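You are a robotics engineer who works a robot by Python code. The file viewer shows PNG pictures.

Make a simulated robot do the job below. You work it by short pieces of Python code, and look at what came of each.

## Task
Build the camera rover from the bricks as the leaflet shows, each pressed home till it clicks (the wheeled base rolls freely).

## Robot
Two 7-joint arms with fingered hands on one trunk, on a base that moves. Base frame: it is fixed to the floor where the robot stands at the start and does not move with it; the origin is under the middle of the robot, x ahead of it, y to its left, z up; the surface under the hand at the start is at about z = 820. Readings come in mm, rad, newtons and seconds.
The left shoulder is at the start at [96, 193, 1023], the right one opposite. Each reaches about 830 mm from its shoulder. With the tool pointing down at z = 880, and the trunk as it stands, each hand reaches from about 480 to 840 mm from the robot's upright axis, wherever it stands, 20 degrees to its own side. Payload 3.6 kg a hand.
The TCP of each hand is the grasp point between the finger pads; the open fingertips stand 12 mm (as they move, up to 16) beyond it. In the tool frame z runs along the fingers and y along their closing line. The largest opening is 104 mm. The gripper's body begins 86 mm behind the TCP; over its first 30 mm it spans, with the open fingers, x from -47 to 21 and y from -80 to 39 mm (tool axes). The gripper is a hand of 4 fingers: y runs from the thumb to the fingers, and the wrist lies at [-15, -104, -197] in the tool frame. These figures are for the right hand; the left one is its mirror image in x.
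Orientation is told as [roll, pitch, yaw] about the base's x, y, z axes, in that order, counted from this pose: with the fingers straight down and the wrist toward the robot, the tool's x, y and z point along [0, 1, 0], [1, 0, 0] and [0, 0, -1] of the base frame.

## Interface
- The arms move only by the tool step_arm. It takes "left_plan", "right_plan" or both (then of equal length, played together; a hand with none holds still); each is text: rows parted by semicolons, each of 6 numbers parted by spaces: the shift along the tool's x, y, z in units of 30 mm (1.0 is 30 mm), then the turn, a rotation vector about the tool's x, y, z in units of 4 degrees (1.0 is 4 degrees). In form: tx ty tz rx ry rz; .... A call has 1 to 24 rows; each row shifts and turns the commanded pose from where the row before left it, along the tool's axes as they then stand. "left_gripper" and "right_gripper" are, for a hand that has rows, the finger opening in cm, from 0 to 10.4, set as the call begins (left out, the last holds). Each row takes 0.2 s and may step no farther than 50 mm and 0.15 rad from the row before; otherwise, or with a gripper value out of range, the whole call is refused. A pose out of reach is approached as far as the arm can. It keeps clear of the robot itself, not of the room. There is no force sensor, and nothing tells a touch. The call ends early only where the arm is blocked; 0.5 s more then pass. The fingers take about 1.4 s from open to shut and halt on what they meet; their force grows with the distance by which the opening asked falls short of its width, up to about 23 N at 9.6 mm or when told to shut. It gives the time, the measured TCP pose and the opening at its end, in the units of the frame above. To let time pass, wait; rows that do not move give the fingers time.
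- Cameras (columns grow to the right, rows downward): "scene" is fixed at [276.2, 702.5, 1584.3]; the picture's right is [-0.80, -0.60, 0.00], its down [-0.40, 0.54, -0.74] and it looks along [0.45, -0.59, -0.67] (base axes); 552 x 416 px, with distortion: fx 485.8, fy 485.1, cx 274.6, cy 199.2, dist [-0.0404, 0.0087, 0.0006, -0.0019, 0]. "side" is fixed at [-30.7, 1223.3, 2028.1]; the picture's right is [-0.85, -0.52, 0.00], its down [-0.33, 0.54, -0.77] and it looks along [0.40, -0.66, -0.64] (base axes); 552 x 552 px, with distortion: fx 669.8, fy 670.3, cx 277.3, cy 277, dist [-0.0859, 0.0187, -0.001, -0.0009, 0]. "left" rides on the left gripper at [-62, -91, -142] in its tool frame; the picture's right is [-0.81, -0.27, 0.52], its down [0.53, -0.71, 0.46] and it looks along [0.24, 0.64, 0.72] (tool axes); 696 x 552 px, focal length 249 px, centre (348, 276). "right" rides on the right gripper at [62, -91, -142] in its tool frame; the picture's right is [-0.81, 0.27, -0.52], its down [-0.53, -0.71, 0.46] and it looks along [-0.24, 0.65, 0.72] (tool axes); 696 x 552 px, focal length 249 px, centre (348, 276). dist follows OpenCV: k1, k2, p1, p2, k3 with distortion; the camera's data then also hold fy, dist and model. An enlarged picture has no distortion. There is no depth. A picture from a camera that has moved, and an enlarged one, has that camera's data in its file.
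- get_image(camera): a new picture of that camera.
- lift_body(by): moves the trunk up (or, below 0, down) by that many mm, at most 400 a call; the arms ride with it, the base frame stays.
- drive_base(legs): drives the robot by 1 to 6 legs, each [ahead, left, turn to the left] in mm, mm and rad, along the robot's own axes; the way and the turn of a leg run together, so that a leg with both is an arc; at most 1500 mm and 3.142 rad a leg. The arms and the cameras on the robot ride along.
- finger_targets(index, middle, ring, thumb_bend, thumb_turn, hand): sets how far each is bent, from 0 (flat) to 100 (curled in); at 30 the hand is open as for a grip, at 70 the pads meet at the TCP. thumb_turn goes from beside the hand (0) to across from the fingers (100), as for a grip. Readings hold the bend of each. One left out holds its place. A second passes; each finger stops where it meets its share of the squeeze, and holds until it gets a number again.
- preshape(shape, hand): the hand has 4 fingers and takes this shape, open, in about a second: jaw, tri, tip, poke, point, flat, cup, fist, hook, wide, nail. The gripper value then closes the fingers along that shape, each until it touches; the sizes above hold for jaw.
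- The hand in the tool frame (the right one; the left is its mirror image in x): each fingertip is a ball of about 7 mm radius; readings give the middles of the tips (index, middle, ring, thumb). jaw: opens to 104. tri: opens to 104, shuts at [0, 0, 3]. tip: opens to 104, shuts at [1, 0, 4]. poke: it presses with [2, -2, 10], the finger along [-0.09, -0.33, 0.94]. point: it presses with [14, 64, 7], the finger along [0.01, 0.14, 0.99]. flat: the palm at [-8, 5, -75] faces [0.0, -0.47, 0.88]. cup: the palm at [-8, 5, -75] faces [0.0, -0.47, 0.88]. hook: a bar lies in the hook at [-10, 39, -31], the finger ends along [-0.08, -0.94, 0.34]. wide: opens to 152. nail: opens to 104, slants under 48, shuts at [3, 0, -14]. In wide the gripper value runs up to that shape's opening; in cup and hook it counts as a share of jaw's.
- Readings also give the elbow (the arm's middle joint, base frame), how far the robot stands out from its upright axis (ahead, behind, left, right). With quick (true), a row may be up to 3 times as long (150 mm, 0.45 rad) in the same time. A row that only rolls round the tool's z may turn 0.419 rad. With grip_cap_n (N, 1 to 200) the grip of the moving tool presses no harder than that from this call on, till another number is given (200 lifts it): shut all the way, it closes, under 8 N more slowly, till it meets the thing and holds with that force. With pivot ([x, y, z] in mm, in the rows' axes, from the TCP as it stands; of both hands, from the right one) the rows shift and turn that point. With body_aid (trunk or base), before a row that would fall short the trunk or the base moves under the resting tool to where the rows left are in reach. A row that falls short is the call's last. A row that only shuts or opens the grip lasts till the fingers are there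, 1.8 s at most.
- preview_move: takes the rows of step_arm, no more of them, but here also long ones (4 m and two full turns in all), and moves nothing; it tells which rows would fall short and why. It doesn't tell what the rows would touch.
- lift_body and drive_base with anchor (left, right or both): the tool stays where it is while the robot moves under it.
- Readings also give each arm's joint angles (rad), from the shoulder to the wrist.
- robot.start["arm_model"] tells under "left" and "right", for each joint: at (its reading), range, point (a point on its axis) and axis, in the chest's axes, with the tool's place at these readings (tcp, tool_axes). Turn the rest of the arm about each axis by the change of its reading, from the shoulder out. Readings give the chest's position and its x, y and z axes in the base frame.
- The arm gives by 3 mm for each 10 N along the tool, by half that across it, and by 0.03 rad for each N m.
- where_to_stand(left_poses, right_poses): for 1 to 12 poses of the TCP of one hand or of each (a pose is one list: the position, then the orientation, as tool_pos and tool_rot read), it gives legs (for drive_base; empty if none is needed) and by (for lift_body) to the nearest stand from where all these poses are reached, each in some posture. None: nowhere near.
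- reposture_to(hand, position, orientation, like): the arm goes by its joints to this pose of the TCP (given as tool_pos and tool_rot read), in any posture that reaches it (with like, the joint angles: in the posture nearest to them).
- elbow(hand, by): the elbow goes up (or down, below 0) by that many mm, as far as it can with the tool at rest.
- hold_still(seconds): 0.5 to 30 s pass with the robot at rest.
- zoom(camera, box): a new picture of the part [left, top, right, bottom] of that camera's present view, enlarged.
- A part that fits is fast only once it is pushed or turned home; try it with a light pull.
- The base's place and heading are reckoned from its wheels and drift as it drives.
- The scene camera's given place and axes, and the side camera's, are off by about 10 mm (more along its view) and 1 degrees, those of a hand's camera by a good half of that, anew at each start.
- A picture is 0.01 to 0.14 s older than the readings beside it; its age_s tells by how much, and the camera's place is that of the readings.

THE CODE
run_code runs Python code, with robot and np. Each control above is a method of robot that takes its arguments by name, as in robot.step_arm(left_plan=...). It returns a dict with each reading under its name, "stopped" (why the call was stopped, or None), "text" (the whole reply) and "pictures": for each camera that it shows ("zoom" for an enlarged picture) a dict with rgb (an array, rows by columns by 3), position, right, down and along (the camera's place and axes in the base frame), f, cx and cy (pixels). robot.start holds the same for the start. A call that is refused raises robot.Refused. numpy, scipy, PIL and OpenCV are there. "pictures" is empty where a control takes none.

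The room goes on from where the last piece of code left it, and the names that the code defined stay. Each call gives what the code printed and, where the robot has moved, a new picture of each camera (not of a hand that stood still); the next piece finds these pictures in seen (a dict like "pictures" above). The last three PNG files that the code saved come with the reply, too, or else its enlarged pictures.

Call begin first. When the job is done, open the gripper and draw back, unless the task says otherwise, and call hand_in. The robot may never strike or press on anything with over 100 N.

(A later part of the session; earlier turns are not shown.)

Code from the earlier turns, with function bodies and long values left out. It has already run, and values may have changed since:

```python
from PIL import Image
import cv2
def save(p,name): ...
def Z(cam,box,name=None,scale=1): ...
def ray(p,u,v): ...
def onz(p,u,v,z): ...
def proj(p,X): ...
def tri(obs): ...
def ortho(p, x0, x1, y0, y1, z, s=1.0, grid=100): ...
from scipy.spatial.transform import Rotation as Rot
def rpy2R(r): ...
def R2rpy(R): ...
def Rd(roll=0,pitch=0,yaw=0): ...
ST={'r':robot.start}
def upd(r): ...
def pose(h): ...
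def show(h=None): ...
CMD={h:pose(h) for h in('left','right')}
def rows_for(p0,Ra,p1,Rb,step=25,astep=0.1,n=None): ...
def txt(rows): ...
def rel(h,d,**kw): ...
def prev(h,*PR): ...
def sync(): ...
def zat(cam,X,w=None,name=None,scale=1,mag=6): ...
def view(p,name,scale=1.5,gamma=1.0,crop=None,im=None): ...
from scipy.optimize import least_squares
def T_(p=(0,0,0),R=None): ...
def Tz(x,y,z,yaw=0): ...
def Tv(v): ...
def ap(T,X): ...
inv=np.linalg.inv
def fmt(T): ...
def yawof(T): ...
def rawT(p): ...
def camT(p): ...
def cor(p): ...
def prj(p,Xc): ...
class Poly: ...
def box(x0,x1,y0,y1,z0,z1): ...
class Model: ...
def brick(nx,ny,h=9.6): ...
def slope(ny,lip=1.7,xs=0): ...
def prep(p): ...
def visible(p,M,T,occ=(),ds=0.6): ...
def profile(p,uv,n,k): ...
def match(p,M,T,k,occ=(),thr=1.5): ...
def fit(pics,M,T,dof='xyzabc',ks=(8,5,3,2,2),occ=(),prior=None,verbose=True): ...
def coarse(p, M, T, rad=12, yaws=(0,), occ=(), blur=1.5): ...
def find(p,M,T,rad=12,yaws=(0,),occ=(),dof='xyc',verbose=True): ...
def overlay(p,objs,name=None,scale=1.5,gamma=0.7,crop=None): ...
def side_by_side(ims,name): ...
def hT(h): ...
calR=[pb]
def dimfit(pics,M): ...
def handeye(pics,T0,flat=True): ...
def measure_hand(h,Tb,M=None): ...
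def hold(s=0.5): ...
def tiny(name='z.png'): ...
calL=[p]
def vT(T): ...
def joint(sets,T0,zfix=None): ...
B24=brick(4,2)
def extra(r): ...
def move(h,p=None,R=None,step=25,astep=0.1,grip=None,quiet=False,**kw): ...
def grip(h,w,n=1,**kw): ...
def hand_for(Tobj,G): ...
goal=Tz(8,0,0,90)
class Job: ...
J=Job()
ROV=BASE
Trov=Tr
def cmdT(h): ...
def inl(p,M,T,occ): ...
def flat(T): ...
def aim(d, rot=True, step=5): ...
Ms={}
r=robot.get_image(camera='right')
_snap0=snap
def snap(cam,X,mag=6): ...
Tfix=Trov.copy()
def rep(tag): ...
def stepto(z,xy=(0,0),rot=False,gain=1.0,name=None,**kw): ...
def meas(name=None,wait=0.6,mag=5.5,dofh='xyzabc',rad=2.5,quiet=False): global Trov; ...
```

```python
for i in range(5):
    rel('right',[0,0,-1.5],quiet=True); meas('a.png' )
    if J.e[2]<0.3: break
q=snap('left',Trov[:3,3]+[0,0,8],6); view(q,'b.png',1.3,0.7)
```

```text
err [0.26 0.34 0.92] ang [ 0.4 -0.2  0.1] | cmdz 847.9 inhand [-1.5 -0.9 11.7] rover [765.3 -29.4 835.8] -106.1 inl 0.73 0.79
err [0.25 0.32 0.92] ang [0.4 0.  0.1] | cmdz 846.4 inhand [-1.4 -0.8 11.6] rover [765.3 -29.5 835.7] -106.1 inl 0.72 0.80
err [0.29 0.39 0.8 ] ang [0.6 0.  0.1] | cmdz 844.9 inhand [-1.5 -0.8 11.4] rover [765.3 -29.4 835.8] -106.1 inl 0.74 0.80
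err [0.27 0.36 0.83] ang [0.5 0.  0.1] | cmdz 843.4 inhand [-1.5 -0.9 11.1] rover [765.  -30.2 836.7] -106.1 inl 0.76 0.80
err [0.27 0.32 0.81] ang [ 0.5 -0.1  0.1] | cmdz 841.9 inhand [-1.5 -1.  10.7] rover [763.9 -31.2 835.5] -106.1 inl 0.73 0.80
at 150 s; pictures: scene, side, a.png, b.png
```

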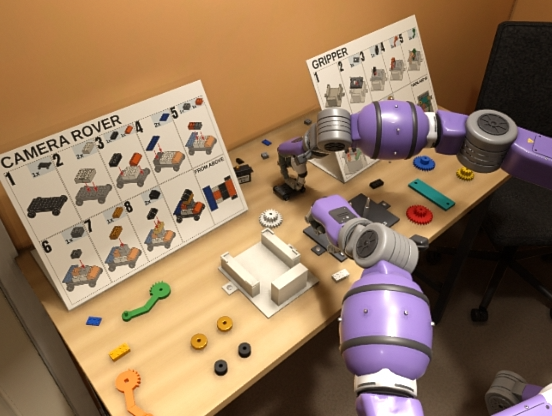

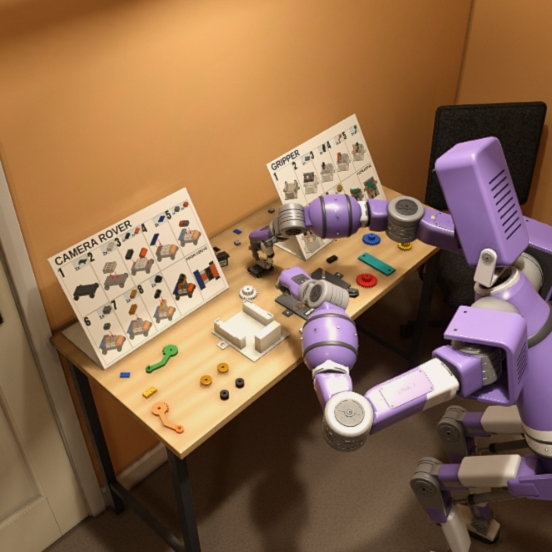

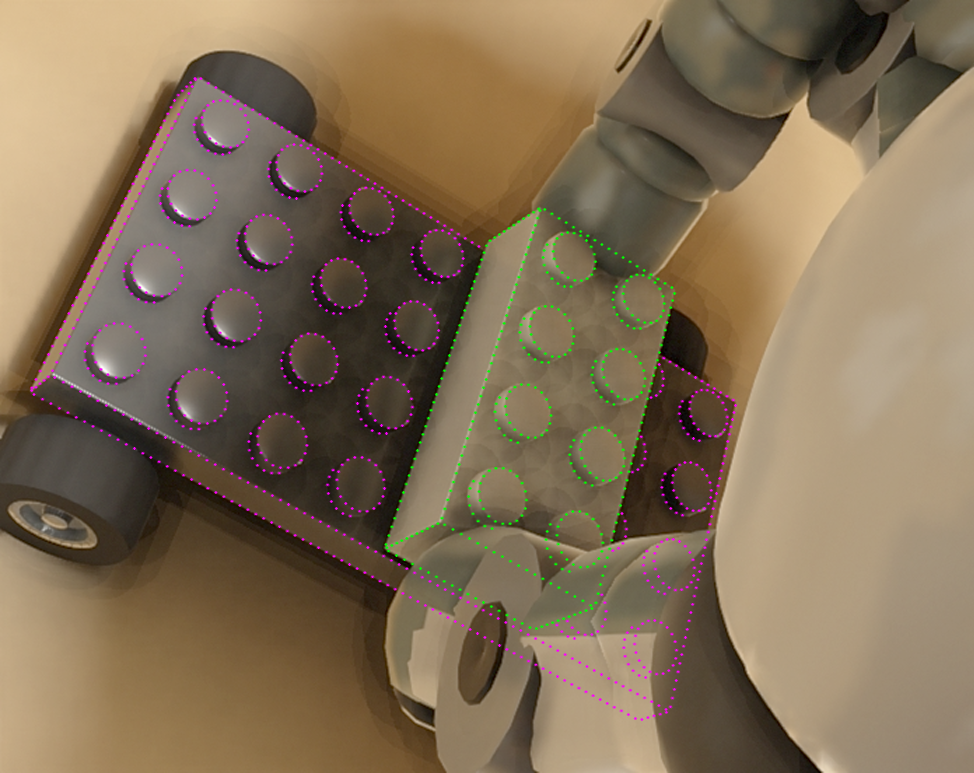

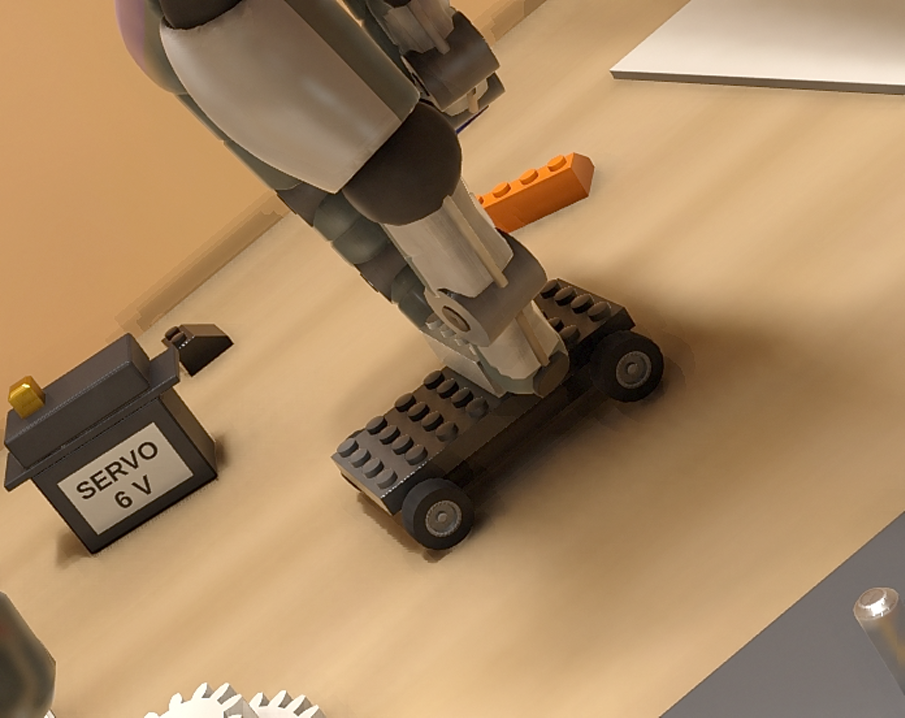

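```python
for dz in (4,3,2,2):
    rel('right',[0,0,dz],quiet=True,step=2); meas('a.png')
q=snap('left',Trov[:3,3]+[0,0,8],6); view(q,'b.png',1.3,0.7)
```

```text
err [0.26 0.34 0.79] ang [ 0.5 -0.   0.1] | cmdz 845.9 inhand [-1.5 -0.9 11.2] rover [763.7 -31.5 835.5] -106.2 inl 0.75 0.81
err [0.27 0.33 0.78] ang [0.5 0.1 0.1] | cmdz 848.9 inhand [-1.5 -0.9 11.8] rover [763.8 -30.9 836.7] -106.0 inl 0.71 0.80
err [0.22 0.3  0.84] ang [0.6 0.1 0.1] | cmdz 850.9 inhand [-1.7 -0.9 11.9] rover [763.9 -30.5 837.6] -105.7 inl 0.70 0.80
err [0.24 0.31 0.81] ang [0.5 0.1 0.1] | cmdz 852.9 inhand [-1.8 -0.9 11.9] rover [763.7 -31.5 839.6] -105.8 inl 0.70 0.80
at 155 s; pictures: scene, right, side, a.png, b.png
```

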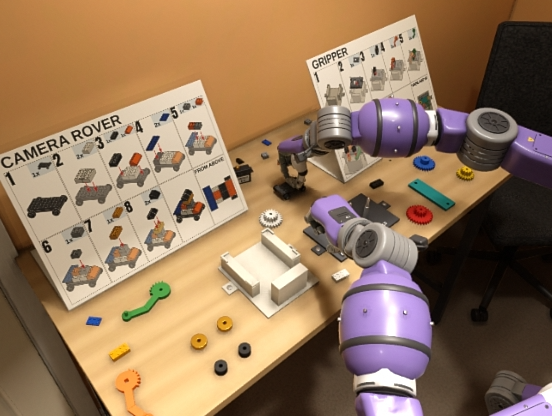

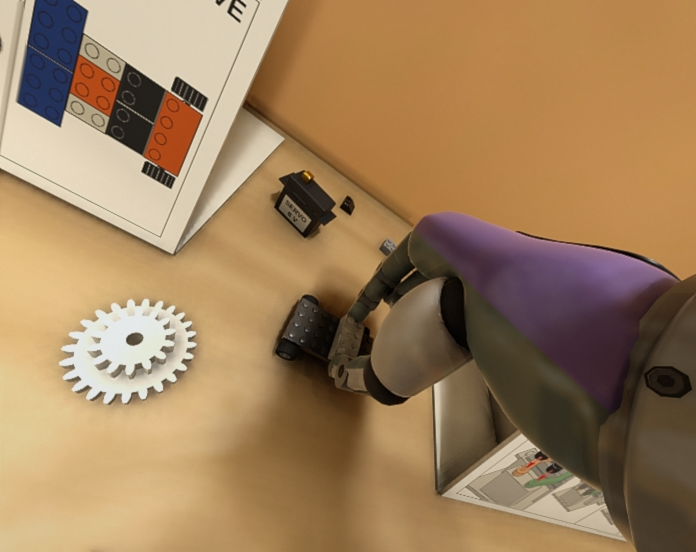

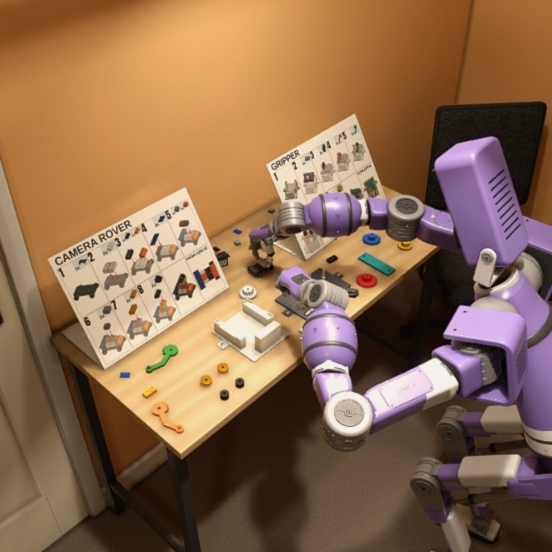

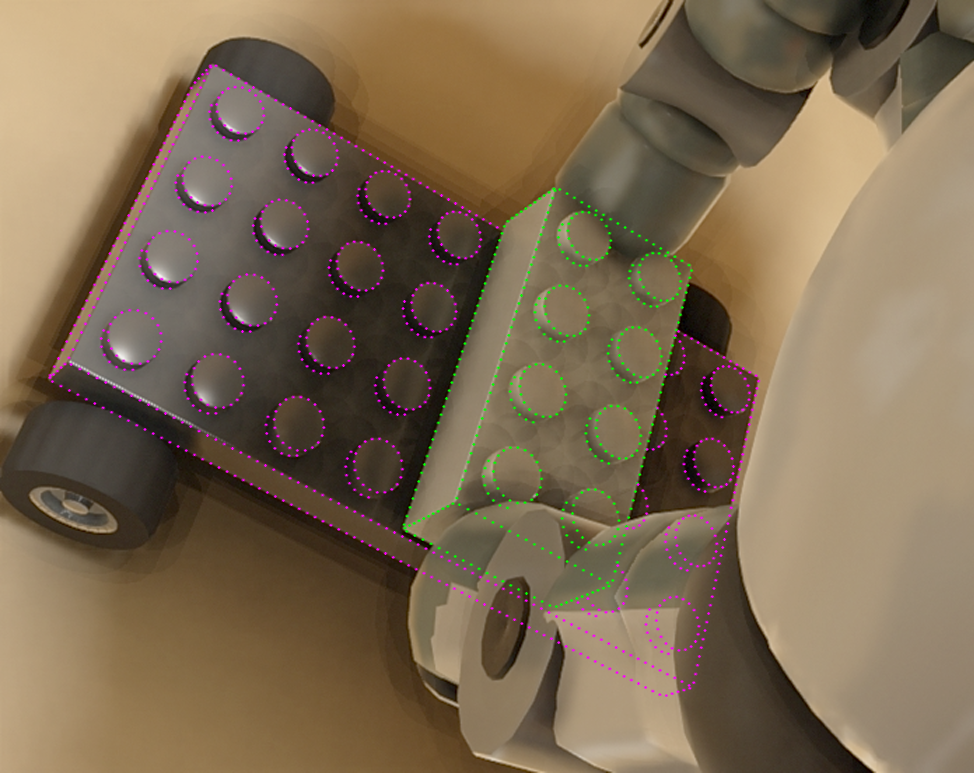

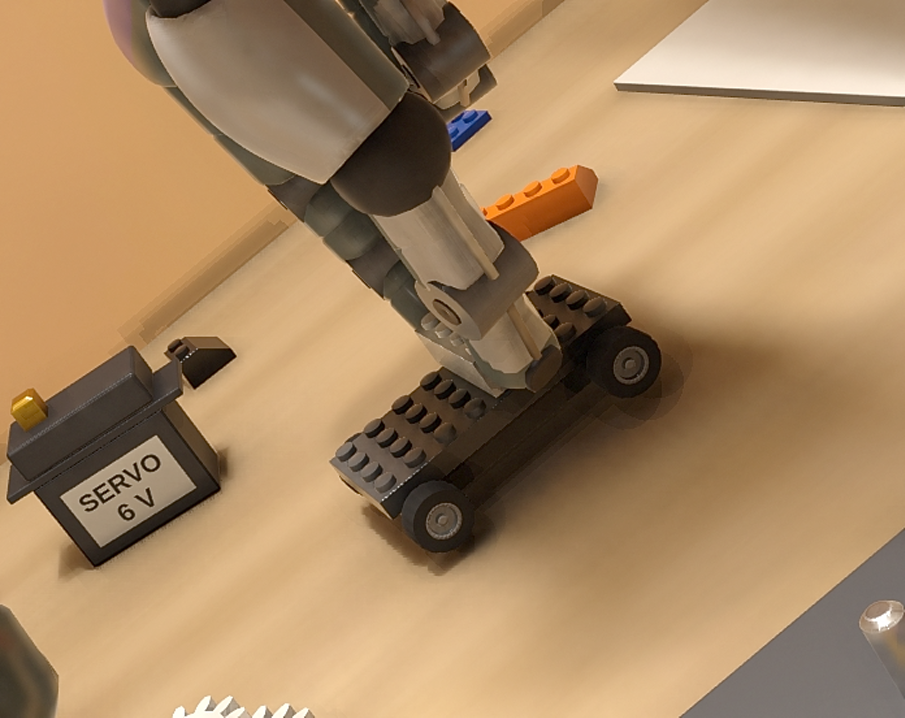

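```python
rel('right',[0,0,-4.5],step=2); grip('right',4.6,n=4); hold(0.5)
rel('right',[0,0,45],step=10); hold(0.6)
def check(M,goal,cams=('right','left'),names='abc',rad=3,mag=6,scale=2):
    global Trov
    ps=[]
    for c in cams:
        p=snap(c,ap(Trov,[0,0,5])*0.5+0.5*ap(Trov@goal,[0,0,5]),mag)
        Tr=find(p,ROV+M.moved(goal),Trov,rad,dof='xyzabc',verbose=False)
        Th=fit([p],M,Tr@goal@T_((0,0,0.5)),ks=(5,3,2,2),verbose=False)
        Tr=fit([p],ROV,Tr,ks=(4,3,2,2),occ=[(M,Th)],verbose=False)
        print(c,'rel',fmt(inv(goal)@inv(Tr)@Th),'| rover',fmt(Tr)); p['fix']=np.eye(4); p['Tr']=Tr; ps.append(p)
    Trov=flat(ps[0]['Tr'])
    for p in ps: p['fix']=Trov@inv(p['Tr'])
    Th=fit(ps,M,Trov@goal@T_((0,0,0.5)),ks=(5,3,2,2),occ=[(ROV,Trov)],verbose=False); E=inv(Trov)@Th
    print('joint err',(E[:3,3]-goal[:3,3]).round(2),np.degrees(Rot.from_matrix(E[:3,:3]@goal[:3,:3].T).as_rotvec()).round(1))
    for p,n in zip(ps,names):
        a=overlay(p,[(M,Th),(ROV,Trov)],None,scale,0.6,-25); b=overlay(p,[(M,Th),(ROV,Trov)],None,scale,0.6,None)
        raw=cv2.resize((255*(p['rgb']/255.)**0.6).astype('u1'),None,fx=scale,fy=scale,interpolation=cv2.INTER_CUBIC)
        uv=np.vstack([visible(p,M,Th)[1],visible(p,ROV,Trov)[1]])*scale;lo=np.maximum(uv.min(0)-25,0).astype(int);hi=(uv.max(0)+25).astype(int)
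        Image.fromarray(raw[lo[1]:hi[1],lo[0]:hi[0]]).save(n+'.png')
    return ps,E
Trov=flat(Trov); Trov[2,3]=835.8
ps,E=check(B24,goal,scale=2.5)
```

```text
right at [761.7 -38.5 849.2] err [-1.2  0.1  0.8] [-0.1  0.1 -0.1] open 25.3
opening 45.6 tips [-0.1, 29.0, 4.5] [-0.1, -31.6, 3.0] bend [52.0, 93.0, 95.0, 53.0, 100.0] 
right at [762.5 -39.3 893.9] err [-0.4 -0.7  0.5] [ 0.1  0.1 -0.1] open 45.6
right rel xyz 0.01 -0.09 1.26 rpy -0.94 -0.13 -0.16 | rover xyz 762.60 -30.47 835.84 rpy -0.24 0.14 -106.29
left rel xyz 0.67 -0.23 1.02 rpy -0.54 -0.17 0.02 | rover xyz 764.93 -30.93 836.72 rpy 0.07 -0.07 -106.13
joint err [ 0.07 -0.02  1.32] [ 0.1 -0.9 -0.1]
at 160 s; pictures: scene, right, side, a.png, b.png
```

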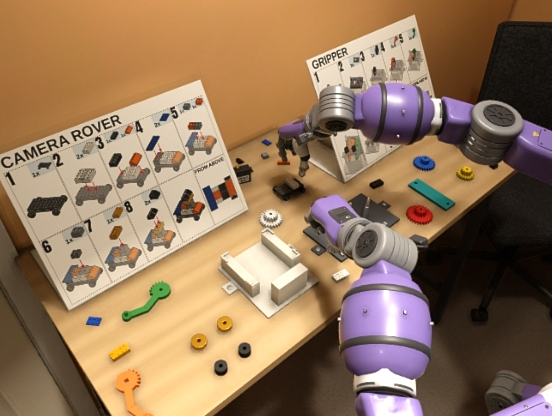

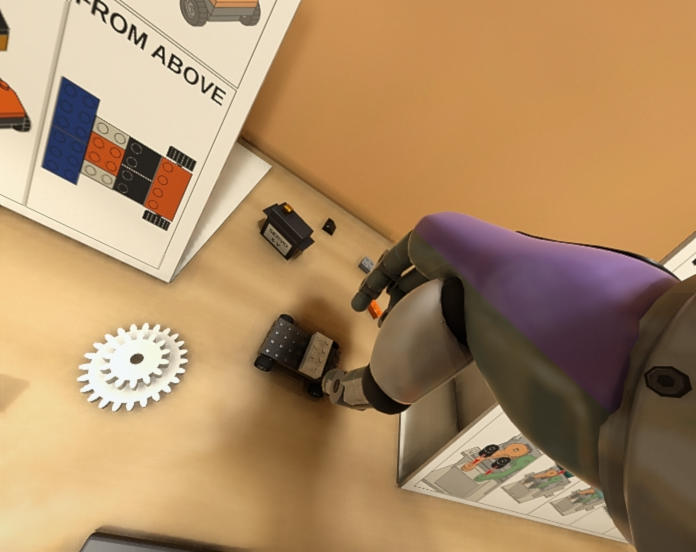

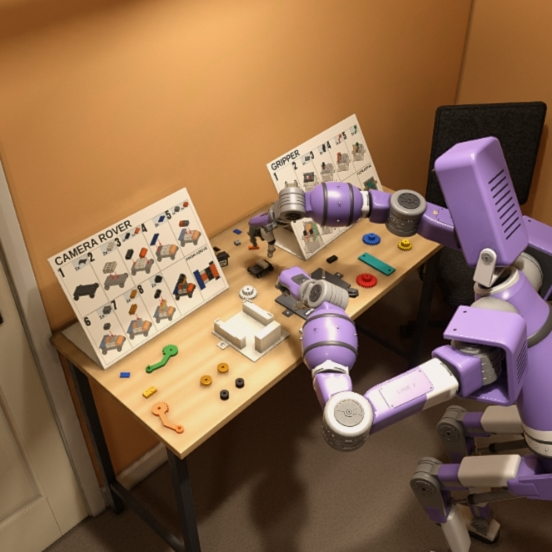

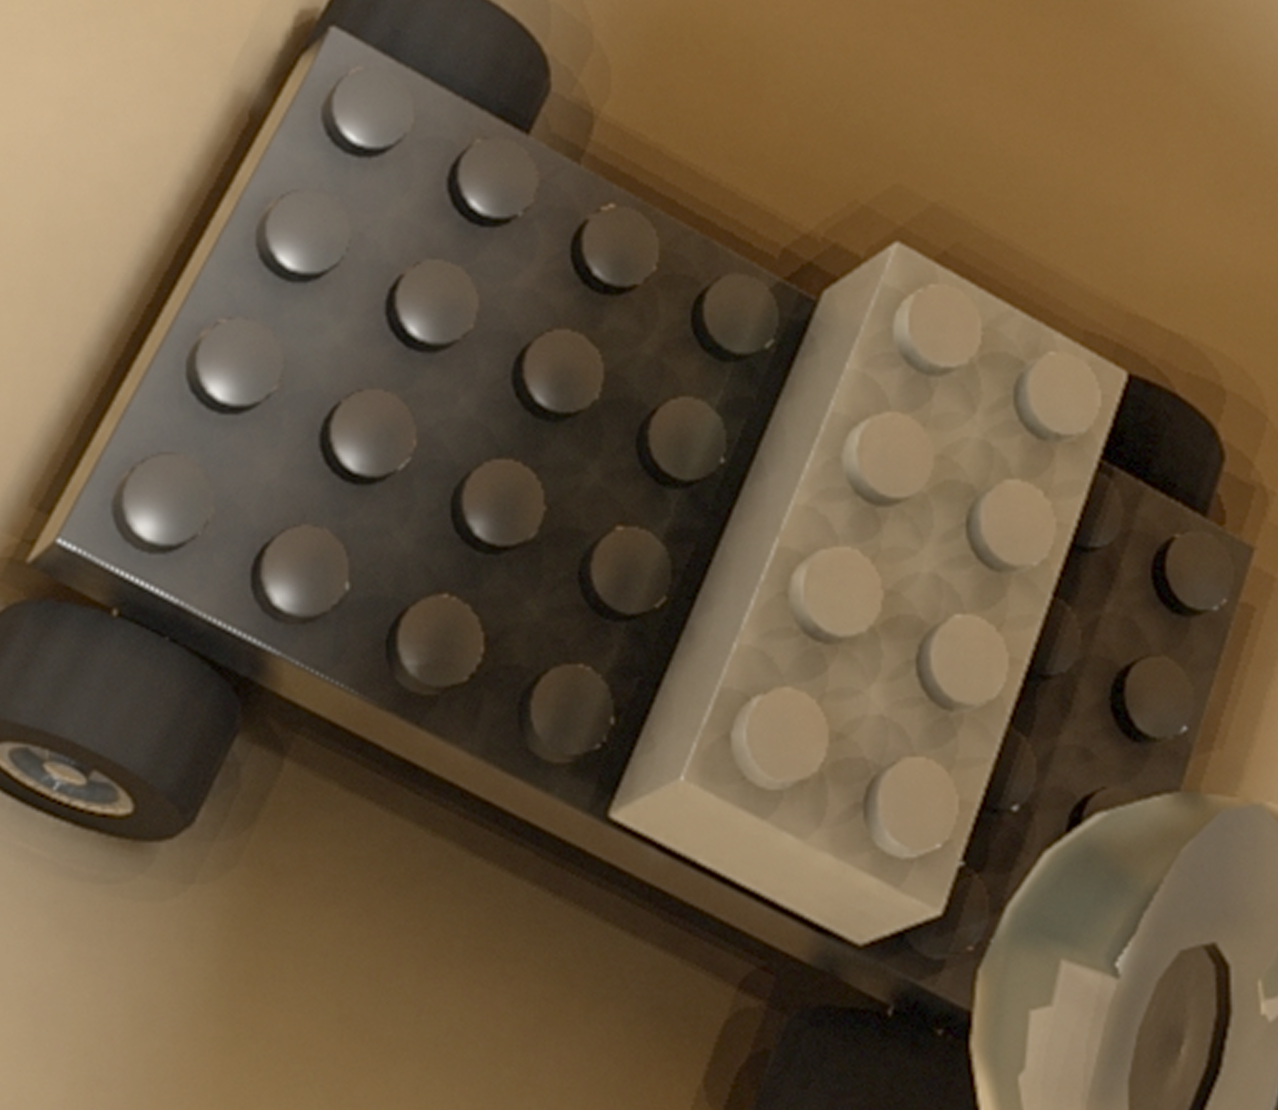

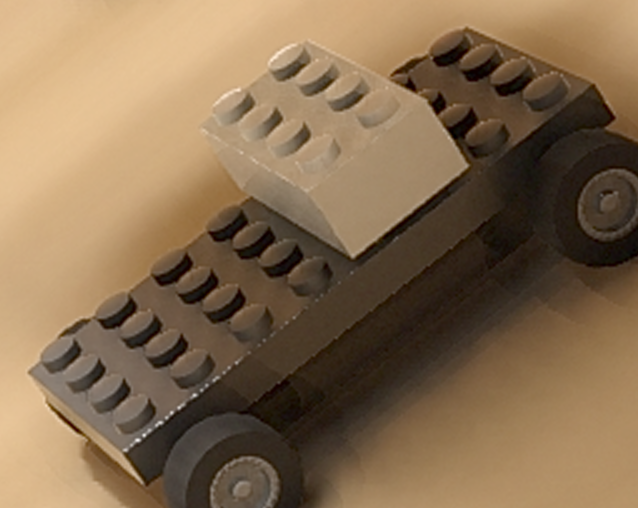

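```python
def gap(M,goal,cam,name=None,mag=6,z0=0.7):
    global Trov
    p=snap(cam,ap(Trov,[0,0,5])*0.5+0.5*ap(Trov@goal,[0,0,5]),mag)
    Tr=find(p,ROV+M.moved(T_((0,0,z0))@goal),Trov,3.3,dof='xyzabc',verbose=False)
    z=z0
    for k in (5,3,2,2):
        Th=Tr@T_((0,0,z))@goal
        Ci=inv(camT(p))
        m1=match(p,ROV,Tr,k,[(M,Th)]); m2=match(p,M,Th,k,[(ROV,Tr)])
        def res(x):
            T=Tr@Tv(x[:6]*[1,1,1,.05,.05,.05]); o=[]
            for (X,q,n,w,K),A in((m1,T),(m2,T@T_((0,0,z+x[6]))@goal)): o.append(w*((prj(p,ap(Ci@A,X))-q)*n).sum(1))
            return np.concatenate(o)
        o=least_squares(res,np.zeros(7),loss='cauchy',f_scale=max(0.4,k/5)); Tr=Tr@Tv(o.x[:6]*[1,1,1,.05,.05,.05]); z+=o.x[6]
    Th=Tr@T_((0,0,z))@goal
    if name: overlay(p,[(M,Th),(ROV,Tr)],name,1.5,0.6)
    J.p=p; J.Tr=Tr
    return z,Tr,inl(p,M,Th,[(ROV,Tr)])
def press(h,M,goal,top,depths,cams,off=(0,0),R=None,tipz=9.7):
    global Trov
    c=ap(Trov@goal,[off[0],off[1],top+1.7+1.3]); R=CMD[h][1] if R is None else R
    P=c+[0,0,tipz]
    move(h,P+[0,0,8],R,step=12,quiet=True); move(h,P+[0,0,2],step=3,quiet=True)
    for d in depths:
        move(h,P-[0,0,d],step=1.5,quiet=True); hold(0.5)
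        out=[gap(M,goal,cam,n+'.png') for cam,n in zip(cams,'ab')]
        Trov=flat(out[0][1])
        print('depth',d,'lag %.1f'%(pose(h)[0][2]-CMD[h][0][2]),'gap',[('%.2f (%.2f)'%(o[0],o[2])) for o in out],'rover',Trov[:3,3].round(1),round(yawof(Trov),1),'tips',ST['r'][h+'_fingertips'][0],ST['r'][h+'_fingertips'][3])
        if max(o[0] for o in out)<0.4: break
    return P
grip('right',0.0,grip_cap_n=200); hold(0.8); print(ST['r']['right_fingertips'])
P=press('right',B24,goal,9.6,[0,3,6,8,10,12],['right','left'],R=Rd(yaw=-16.2))
```

```text
opening 0.0 tips [2.8, 2.6, 3.9] [-1.0, -5.6, 2.4] bend [70.0, 95.0, 97.0, 71.0, 100.0] 
[[1.3, 1.8, 4.3], [-7.9, -3.5, -57.2], [-25.2, -4.8, -64.9], [-3.7, -4.2, 1.7]]
depth 0 lag 1.5 gap ['1.35 (0.65)', '1.33 (0.77)'] rover [764.5 -31.7 836. ] -106.3 tips [2.3, 2.0, 3.7] [-4.1, -4.3, 2.1]
depth 3 lag 4.3 gap ['1.34 (0.60)', '1.32 (0.77)'] rover [763.6 -29.5 835.8] -106.3 tips [1.6, 1.6, 3.3] [-4.4, -5.1, 1.7]
depth 6 lag 7.1 gap ['1.14 (0.52)', '1.28 (0.76)'] rover [763.1 -29.4 835.5] -106.3 tips [1.6, 1.6, 3.3] [-4.4, -5.1, 1.7]
depth 8 lag 8.4 gap ['0.55 (0.32)', '0.73 (0.48)'] rover [763.8 -32.5 836.3] -106.3 tips [1.6, 1.6, 3.3] [-4.4, -5.1, 1.7]
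depth 10 lag 10.2 gap ['0.42 (0.37)', '0.51 (0.46)'] rover [763.8 -32.2 836.4] -106.3 tips [1.6, 1.6, 3.3] [-4.4, -5.1, 1.7]
right at [762.  -39.8 858.1] err [ 1.6 -1.7 12. ] [ 0.3 -0.8 -0.1] open 0.0
Traceback (most recent call last):
  File "code34", line 33, in <module>
    P=press('right',B24,goal,9.6,[0,3,6,8,10,12],['right','left'],R=Rd(yaw=-16.2))
  File "code34", line 26, in press
    move(h,P-[0,0,d],step=1.5,quiet=True); hold(0.5)
    ~~~~^^^^^^^^^^^^^^^^^^^^^^^^^^^^^^^^^
  File "code24", line 23, in move
    if r['stopped'] or bad: raise RuntimeError('move fell short')
                            ^^^^^^^^^^^^^^^^^^^^^^^^^^^^^^^^^^^^^
RuntimeError: move fell short
at 172 s; pictures: scene, right, side, a.png, b.png
```

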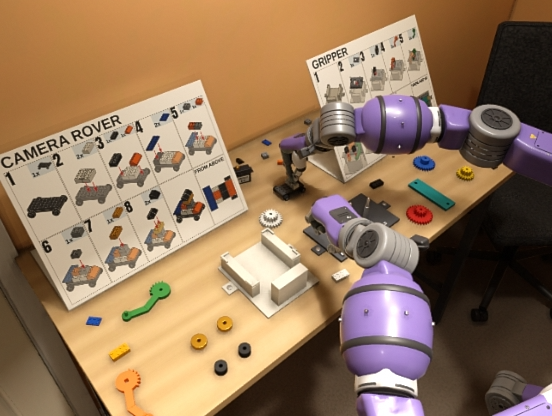

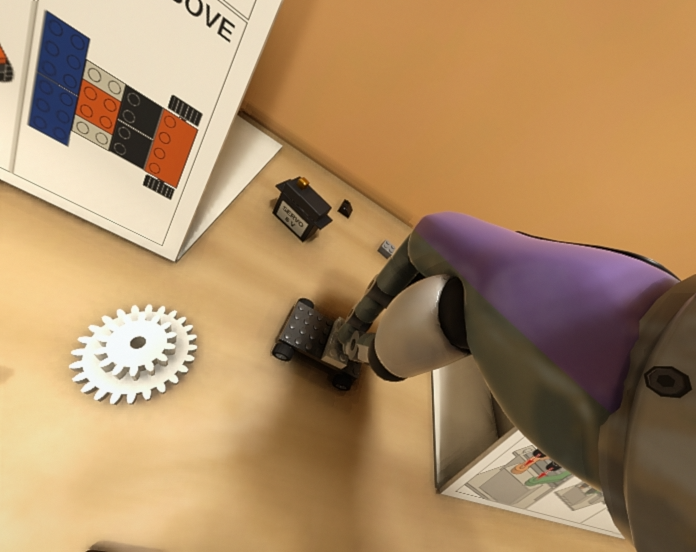

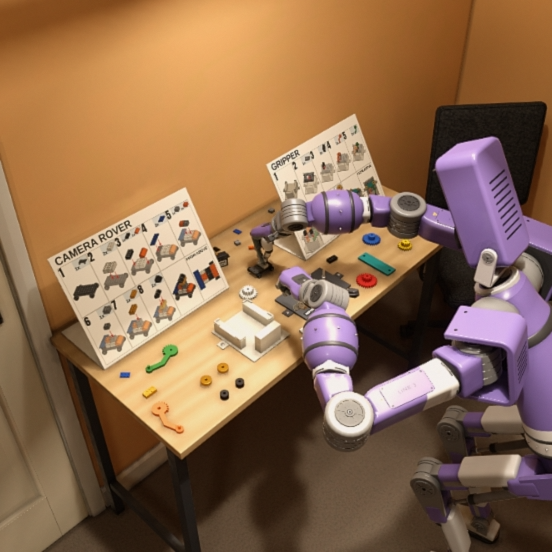

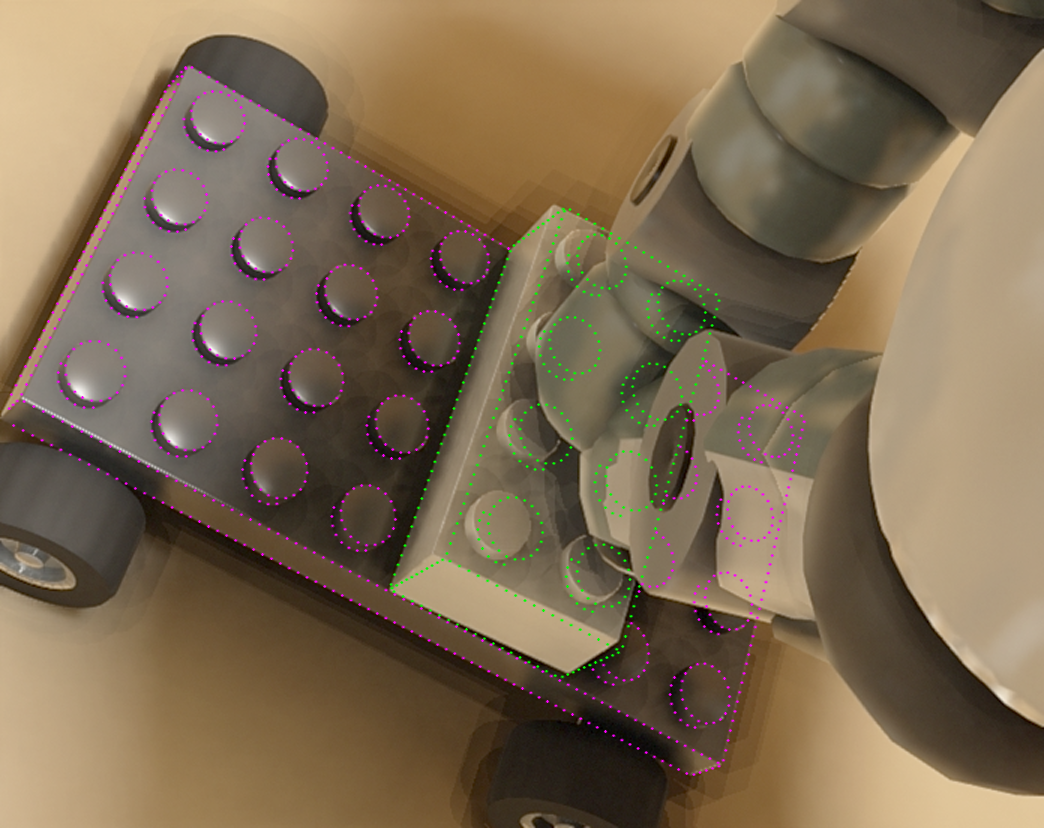

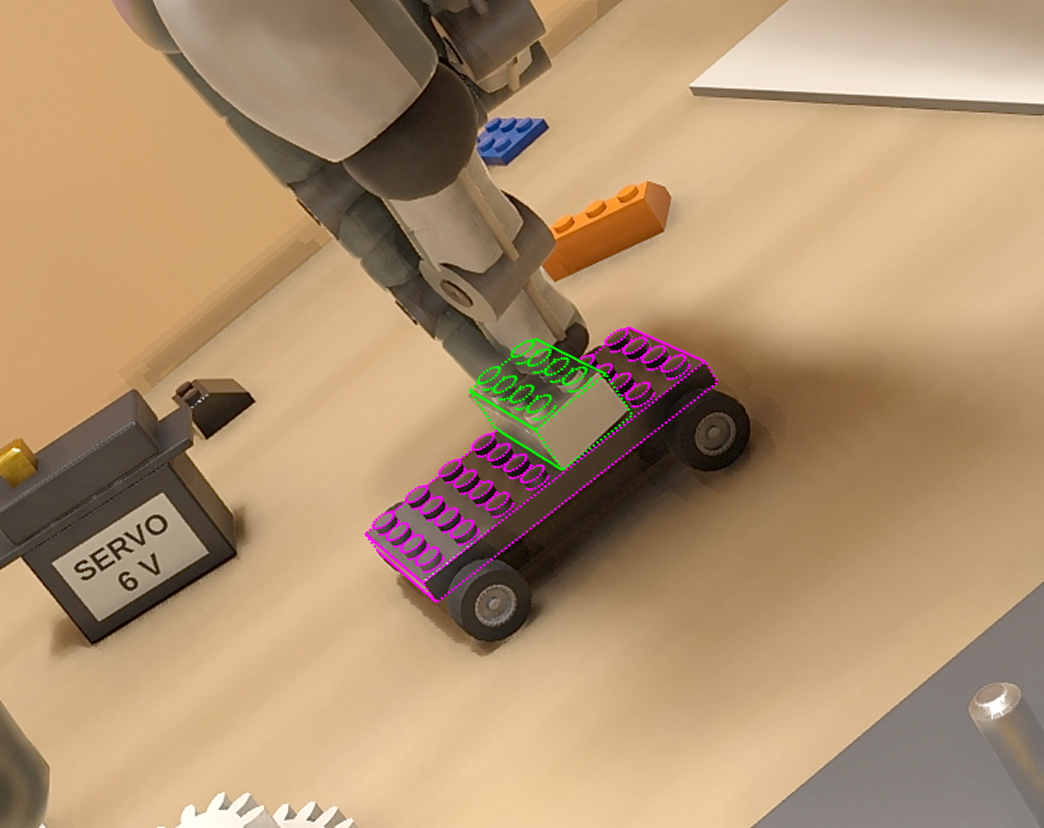

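```python
e=np.array([1.6,-1.7,12.0])
CMD['right']=(CMD['right'][0]-e,Rd(yaw=-16.2))
def move(h,p=None,R=None,step=25,astep=0.1,grip=None,quiet=False,tol=12,**kw):
    p0,Ra=CMD[h]
    p=p0 if p is None else np.array(p,float); R=Ra if R is None else R
    rows=rows_for(p0,Ra,p,R,step,astep);short=False
    for i in range(0,len(rows),24):
        a={h+'_plan':txt(rows[i:i+24])}
        if grip is not None: a[h+'_gripper']=grip
        r=upd(robot.step_arm(**a,**kw)); ex=extra(r)
        if ex: print('NOTE',ex)
        if r['stopped'] or ex: short=True;break
    pm,Rm=pose(h)
    e=pm-p; ea=np.degrees(Rot.from_matrix(Rm@R.T).as_rotvec())
    bad=np.linalg.norm(e)>tol or np.linalg.norm(ea)>5
    CMD[h]=(pm,Rm) if (r['stopped'] or bad) else (p,R)
    if not quiet or bad or short: print(h,'at',pm.round(1),'err',e.round(1),ea.round(1),'open',r[h+'_opening'])
    if r['stopped'] or bad: raise RuntimeError('move fell short')
    return r
rel('right',[0,0,16],step=3); rel('right',[0,0,28],step=10); hold(0.6)
ps,E=check(B24,goal,scale=2.0)
```

```text
right at [758.7 -38.1 861.6] err [-1.7 -0.  -0.5] [ 0.   0.1 -0. ] open 0.0
right at [759.6 -37.4 891.2] err [-0.8  0.7  1.1] [ 0.   0.1 -0. ] open 0.0
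right rel xyz 0.02 -0.11 0.78 rpy -6.66 -0.05 -0.02 | rover xyz 763.89 -30.28 834.93 rpy -0.21 0.14 -106.09
left rel xyz 0.87 -0.31 0.45 rpy -6.77 0.14 0.08 | rover xyz 763.92 -31.20 837.51 rpy 0.16 0.07 -106.02
joint err [ 0.09 -0.04  0.86] [-0.1 -6.7 -0. ]
at 175 s; pictures: scene, right, side, a.png, b.png
```

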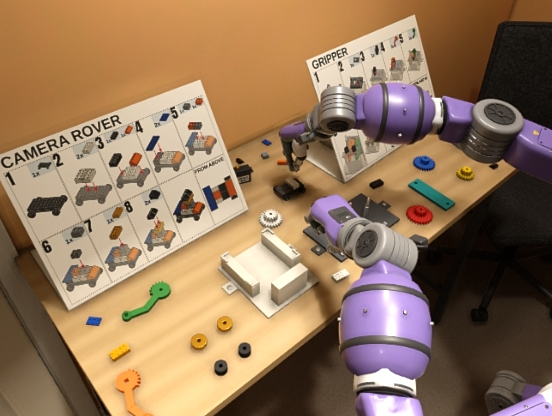

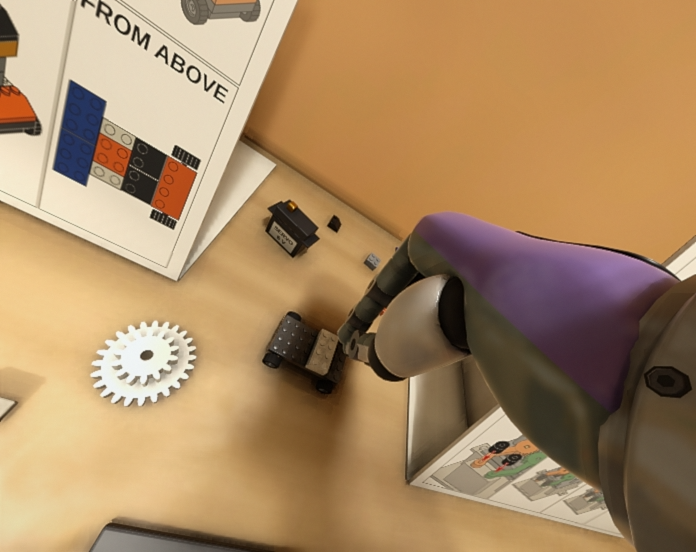

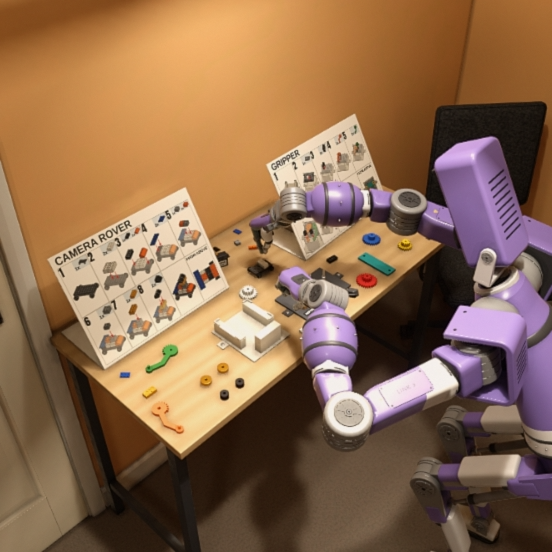

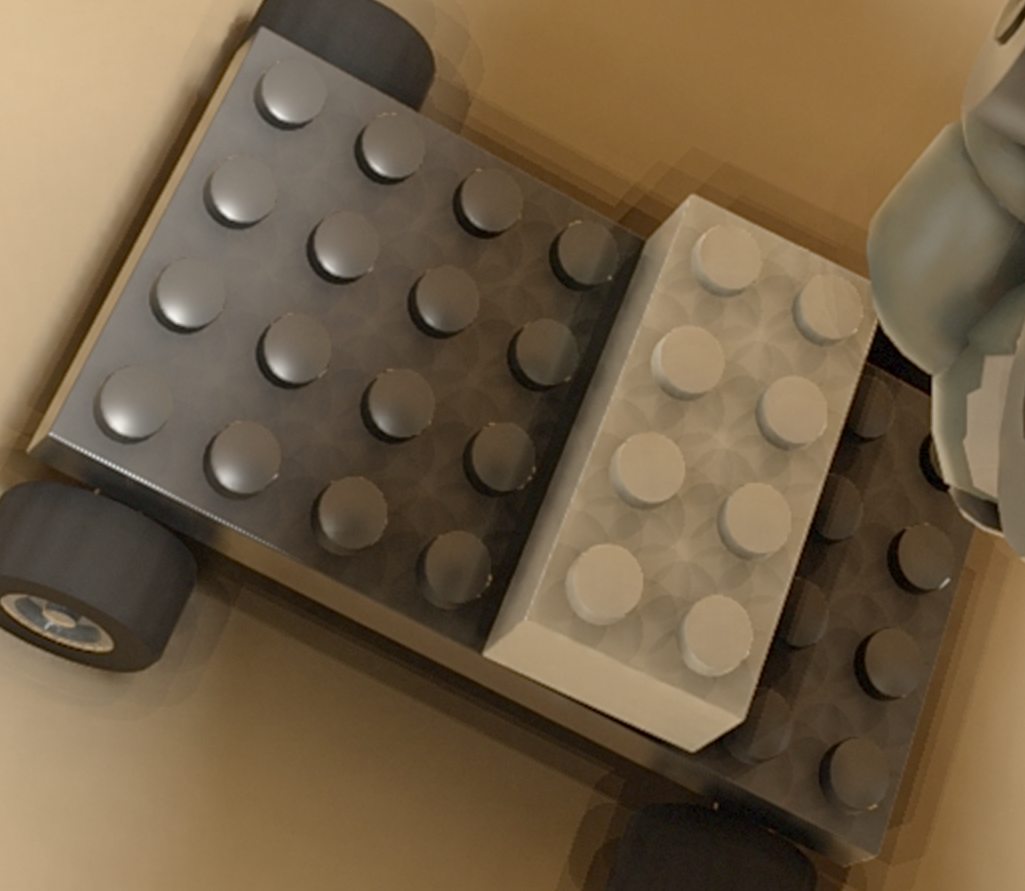

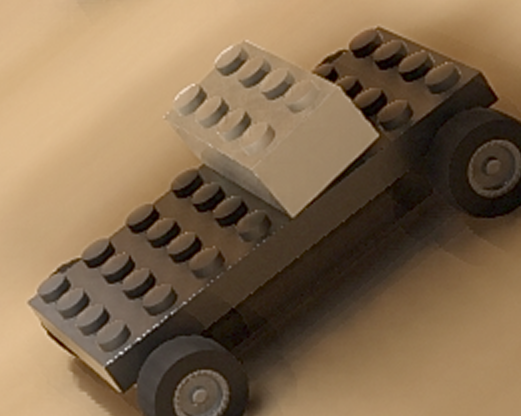

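```python
r=upd(robot.preshape(shape='poke',hand='right')); hold(0.7); print(ST['r']['right_fingertips'],ST['r']['right_bend'])
def drawtips(p,h,name,scale=1.4,H=None,rad=7,extra_pts=()):
    a=cv2.resize((255*(p['rgb']/255.)**0.6).astype('u1'),None,fx=scale,fy=scale,interpolation=cv2.INTER_CUBIC)
    H=(p['hand'] if p['cam']==h else hT(h)) if H is None else H; q=cor(p)
    for i in(0,3):
        X=ap(H,ST['r'][h+'_fingertips'][i]);uv=proj(q,X)[0];z=(X-q['position'])@q['along']
        cv2.circle(a,tuple((uv*scale).round().astype(int)),int(rad*p['f']/z*scale),(0,255,0),1,cv2.LINE_AA)
        cv2.circle(a,tuple((uv*scale).round().astype(int)),2,(0,255,0),-1)
    for X in extra_pts: cv2.circle(a,tuple((proj(q,X)[0]*scale).round().astype(int)),3,(255,0,0),-1)
    Image.fromarray(a).save(name)
c=ap(Trov@goal,[0,-4,12.5])
move('right',c+[0,0,18],Rd(yaw=-16.2),step=10); hold(0.5)
p=snap('right',c+[0,0,10],6); drawtips(p,'right','a.png',extra_pts=[c])
q=snap('left',c+[0,0,15],6); drawtips(q,'right','b.png',extra_pts=[c])
```

```text
[[4.5, -13.7, -2.2], [-8.9, -4.2, -47.0], [-24.7, -6.2, -55.2], [15.1, 11.7, -41.4]] [75.0, 93.0, 95.0, 100.0, 86.0]
right at [759.7 -43.1 865.1] err [-0.9 -1.3 -0.3] [-0.   0.1 -0. ] open 0.0
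at 179 s; pictures: scene, right, side, a.png, b.png
```

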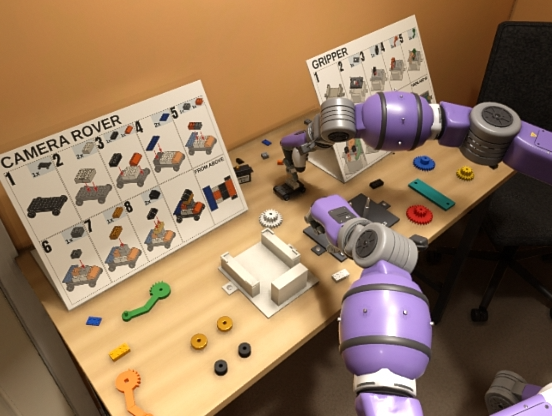

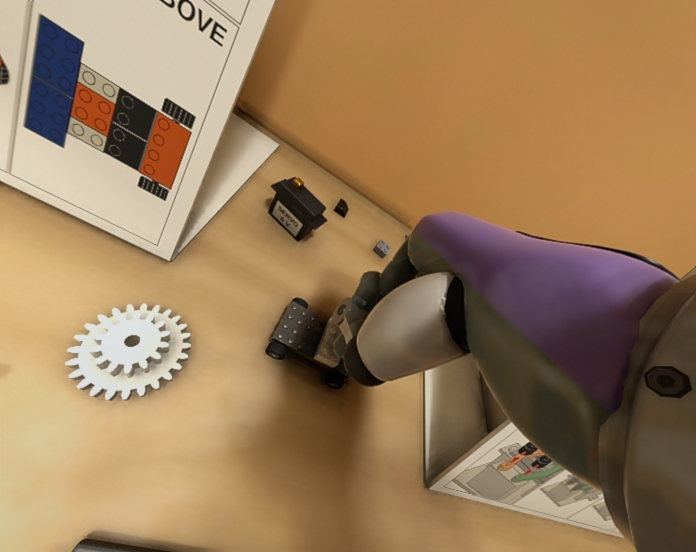

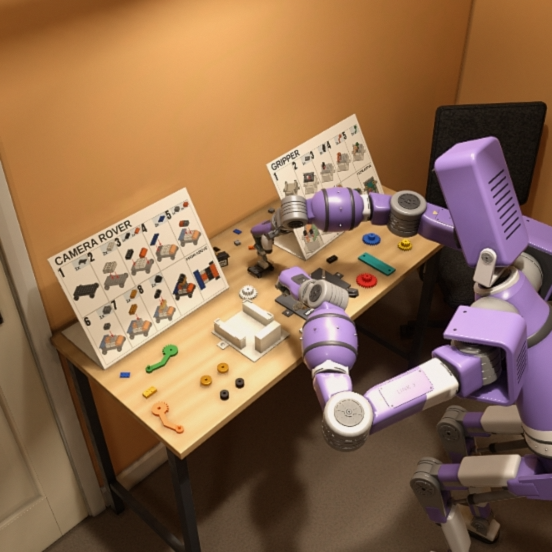

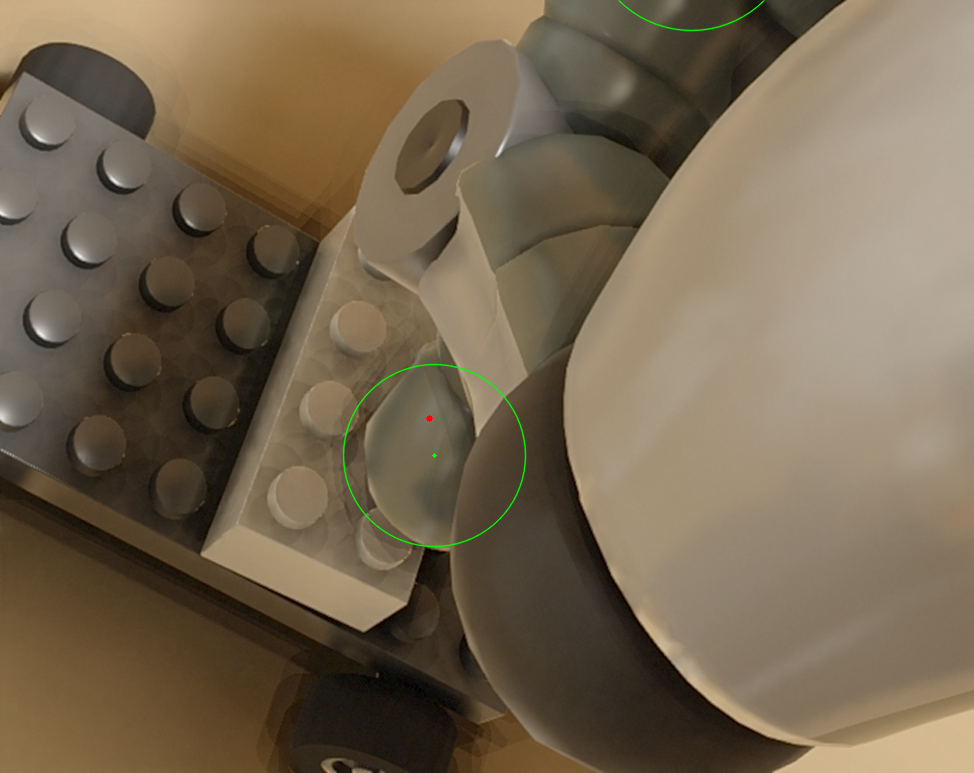

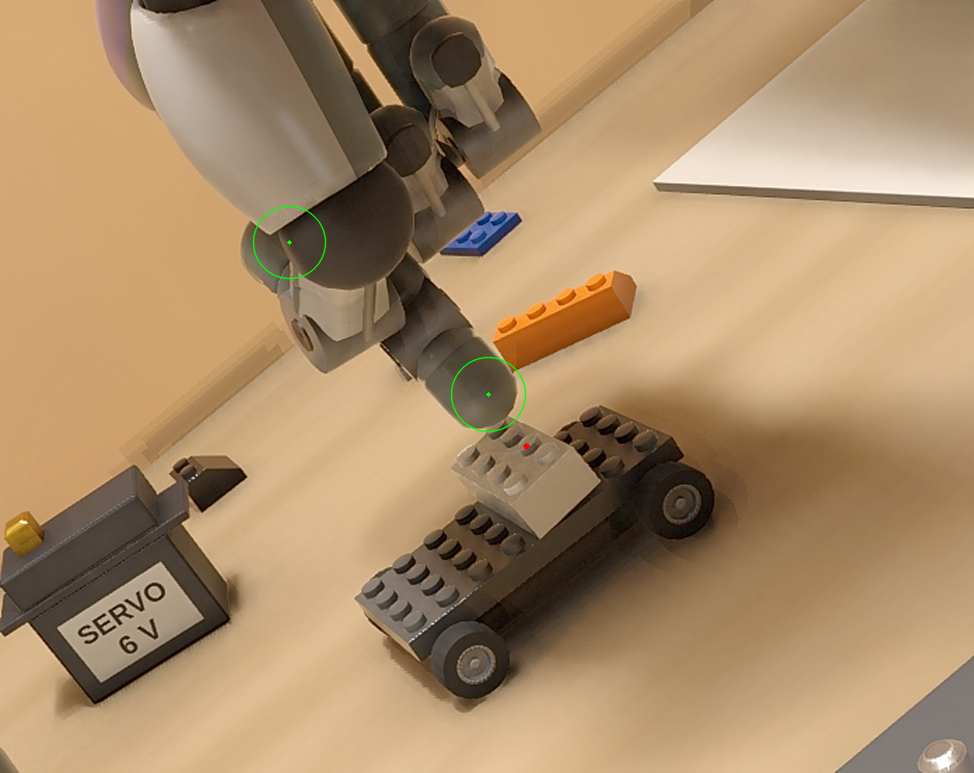

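```python
print(ST['r']['right_fingertips'])
rel('right',[0,0,15],step=8)
upd(robot.preshape(shape='tip',hand='right')); grip('right',0.3,n=6); hold(1.0); print(ST['r']['right_fingertips'])
def tips(h): 
    t=np.array(ST['r'][h+'_fingertips']); return t[0],t[3]
def locate(h,M=None,rad=3.3,name=None,mag=5.5,flatten=True):
    global Trov
    M=ROV if M is None else M
    p=snap(h,ap(Trov,[0,0,5]),mag); Tr=find(p,M,Trov,rad,dof='xyzabc',verbose=False); Trov=flat(Tr); J.p=p; J.Tr=Tr
    if name: overlay(p,[(M,Tr)],name,1.4,0.6)
    return p,Tr
def press(h,pt,depth,M=None,which='both',R=None,name='a.png',lift=35):
    # pt: point (rover frame) on the stud tops; the tips' middle is put over it by sight
    R=CMD[h][1] if R is None else R
    def tipmid():
        a,b=tips(h); m={'both':(a+b)/2,'index':a,'thumb':b}[which].copy()
        if which=='both': m[2]=max(a[2],b[2])
        return m+[0,0,7]
    move(h,ap(Trov,pt)+[0,0,7]-R@tipmid(),R,step=12,quiet=True); hold(0.6)
    p,Tr=locate(h,M)
    e=ap(inv(Tr)@p['hand'],tipmid())-np.array(pt)
    move(h,CMD[h][0]+Trov[:3,:3]@(np.array([0,0,2.5])-e),step=5,quiet=True); hold(0.6)
    p,Tr=locate(h,M)
    e=ap(inv(Tr)@p['hand'],tipmid())-np.array(pt); print('tips over point by',e.round(1),tips(h))
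    move(h,CMD[h][0]+Trov[:3,:3]@(np.array([0,0,-0.5])-e),step=5,quiet=True)
    z0=CMD[h][0][2]
    rel(h,[0,0,-depth+0.5],step=1.5,quiet=True,tol=25); hold(0.8)
    print('lag %.1f'%(pose(h)[0][2]-CMD[h][0][2]),tips(h))
    if name: drawtips(snap(h,ap(Trov,pt),6),h,name,1.0)
    rel(h,[0,0,depth+3],step=2.5,quiet=True,tol=25)
    if lift: rel(h,[0,0,lift],step=12,quiet=True); hold(0.6)
press('right',[12,0,12.6],11,M=ROV+B24.moved(E),R=Rd(yaw=-16.2),name='c.png')
ps,E=check(B24,goal,scale=2.0)
```

```text
[[4.3, -11.1, -0.8], [-8.9, -4.2, -47.0], [-24.7, -6.2, -55.2], [15.1, 11.7, -41.4]]
right at [759.2 -42.3 879.9] err [-1.4 -0.5 -0.5] [ 0.   0.1 -0. ] open 0.0
opening 64.1 tips [0.1, 49.2, 5.3] [0.0, -19.2, 1.5] bend [35.0, 93.0, 95.0, 53.0, 100.0] 
[[0.0, 54.6, 3.5], [-8.9, -4.2, -47.0], [-24.7, -6.2, -55.2], [0.3, -12.5, 2.7]]
tips over point by [ -0.3 -11.    3.1] (array([1. , 7.2, 4.2]), array([ 0.7, -8.8,  3.1]))
lag 10.1 (array([2.1, 4.9, 3. ]), array([ -0.7, -10.9,   3.2]))
right rel xyz -2.28 0.76 6.02 rpy 1.02 1.04 -1.43 | rover xyz 768.01 -26.93 835.09 rpy -0.54 -3.05 -109.14
left rel xyz -5.56 0.26 2.36 rpy -1.01 0.17 -1.16 | rover xyz 761.24 -23.89 836.76 rpy -1.98 -0.22 -112.45
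joint err [ 0.38  1.16 -0.48] [ 1.1 -1.8 -2.2]
at 202 s; pictures: scene, right, side, c.png, a.png, b.png
```

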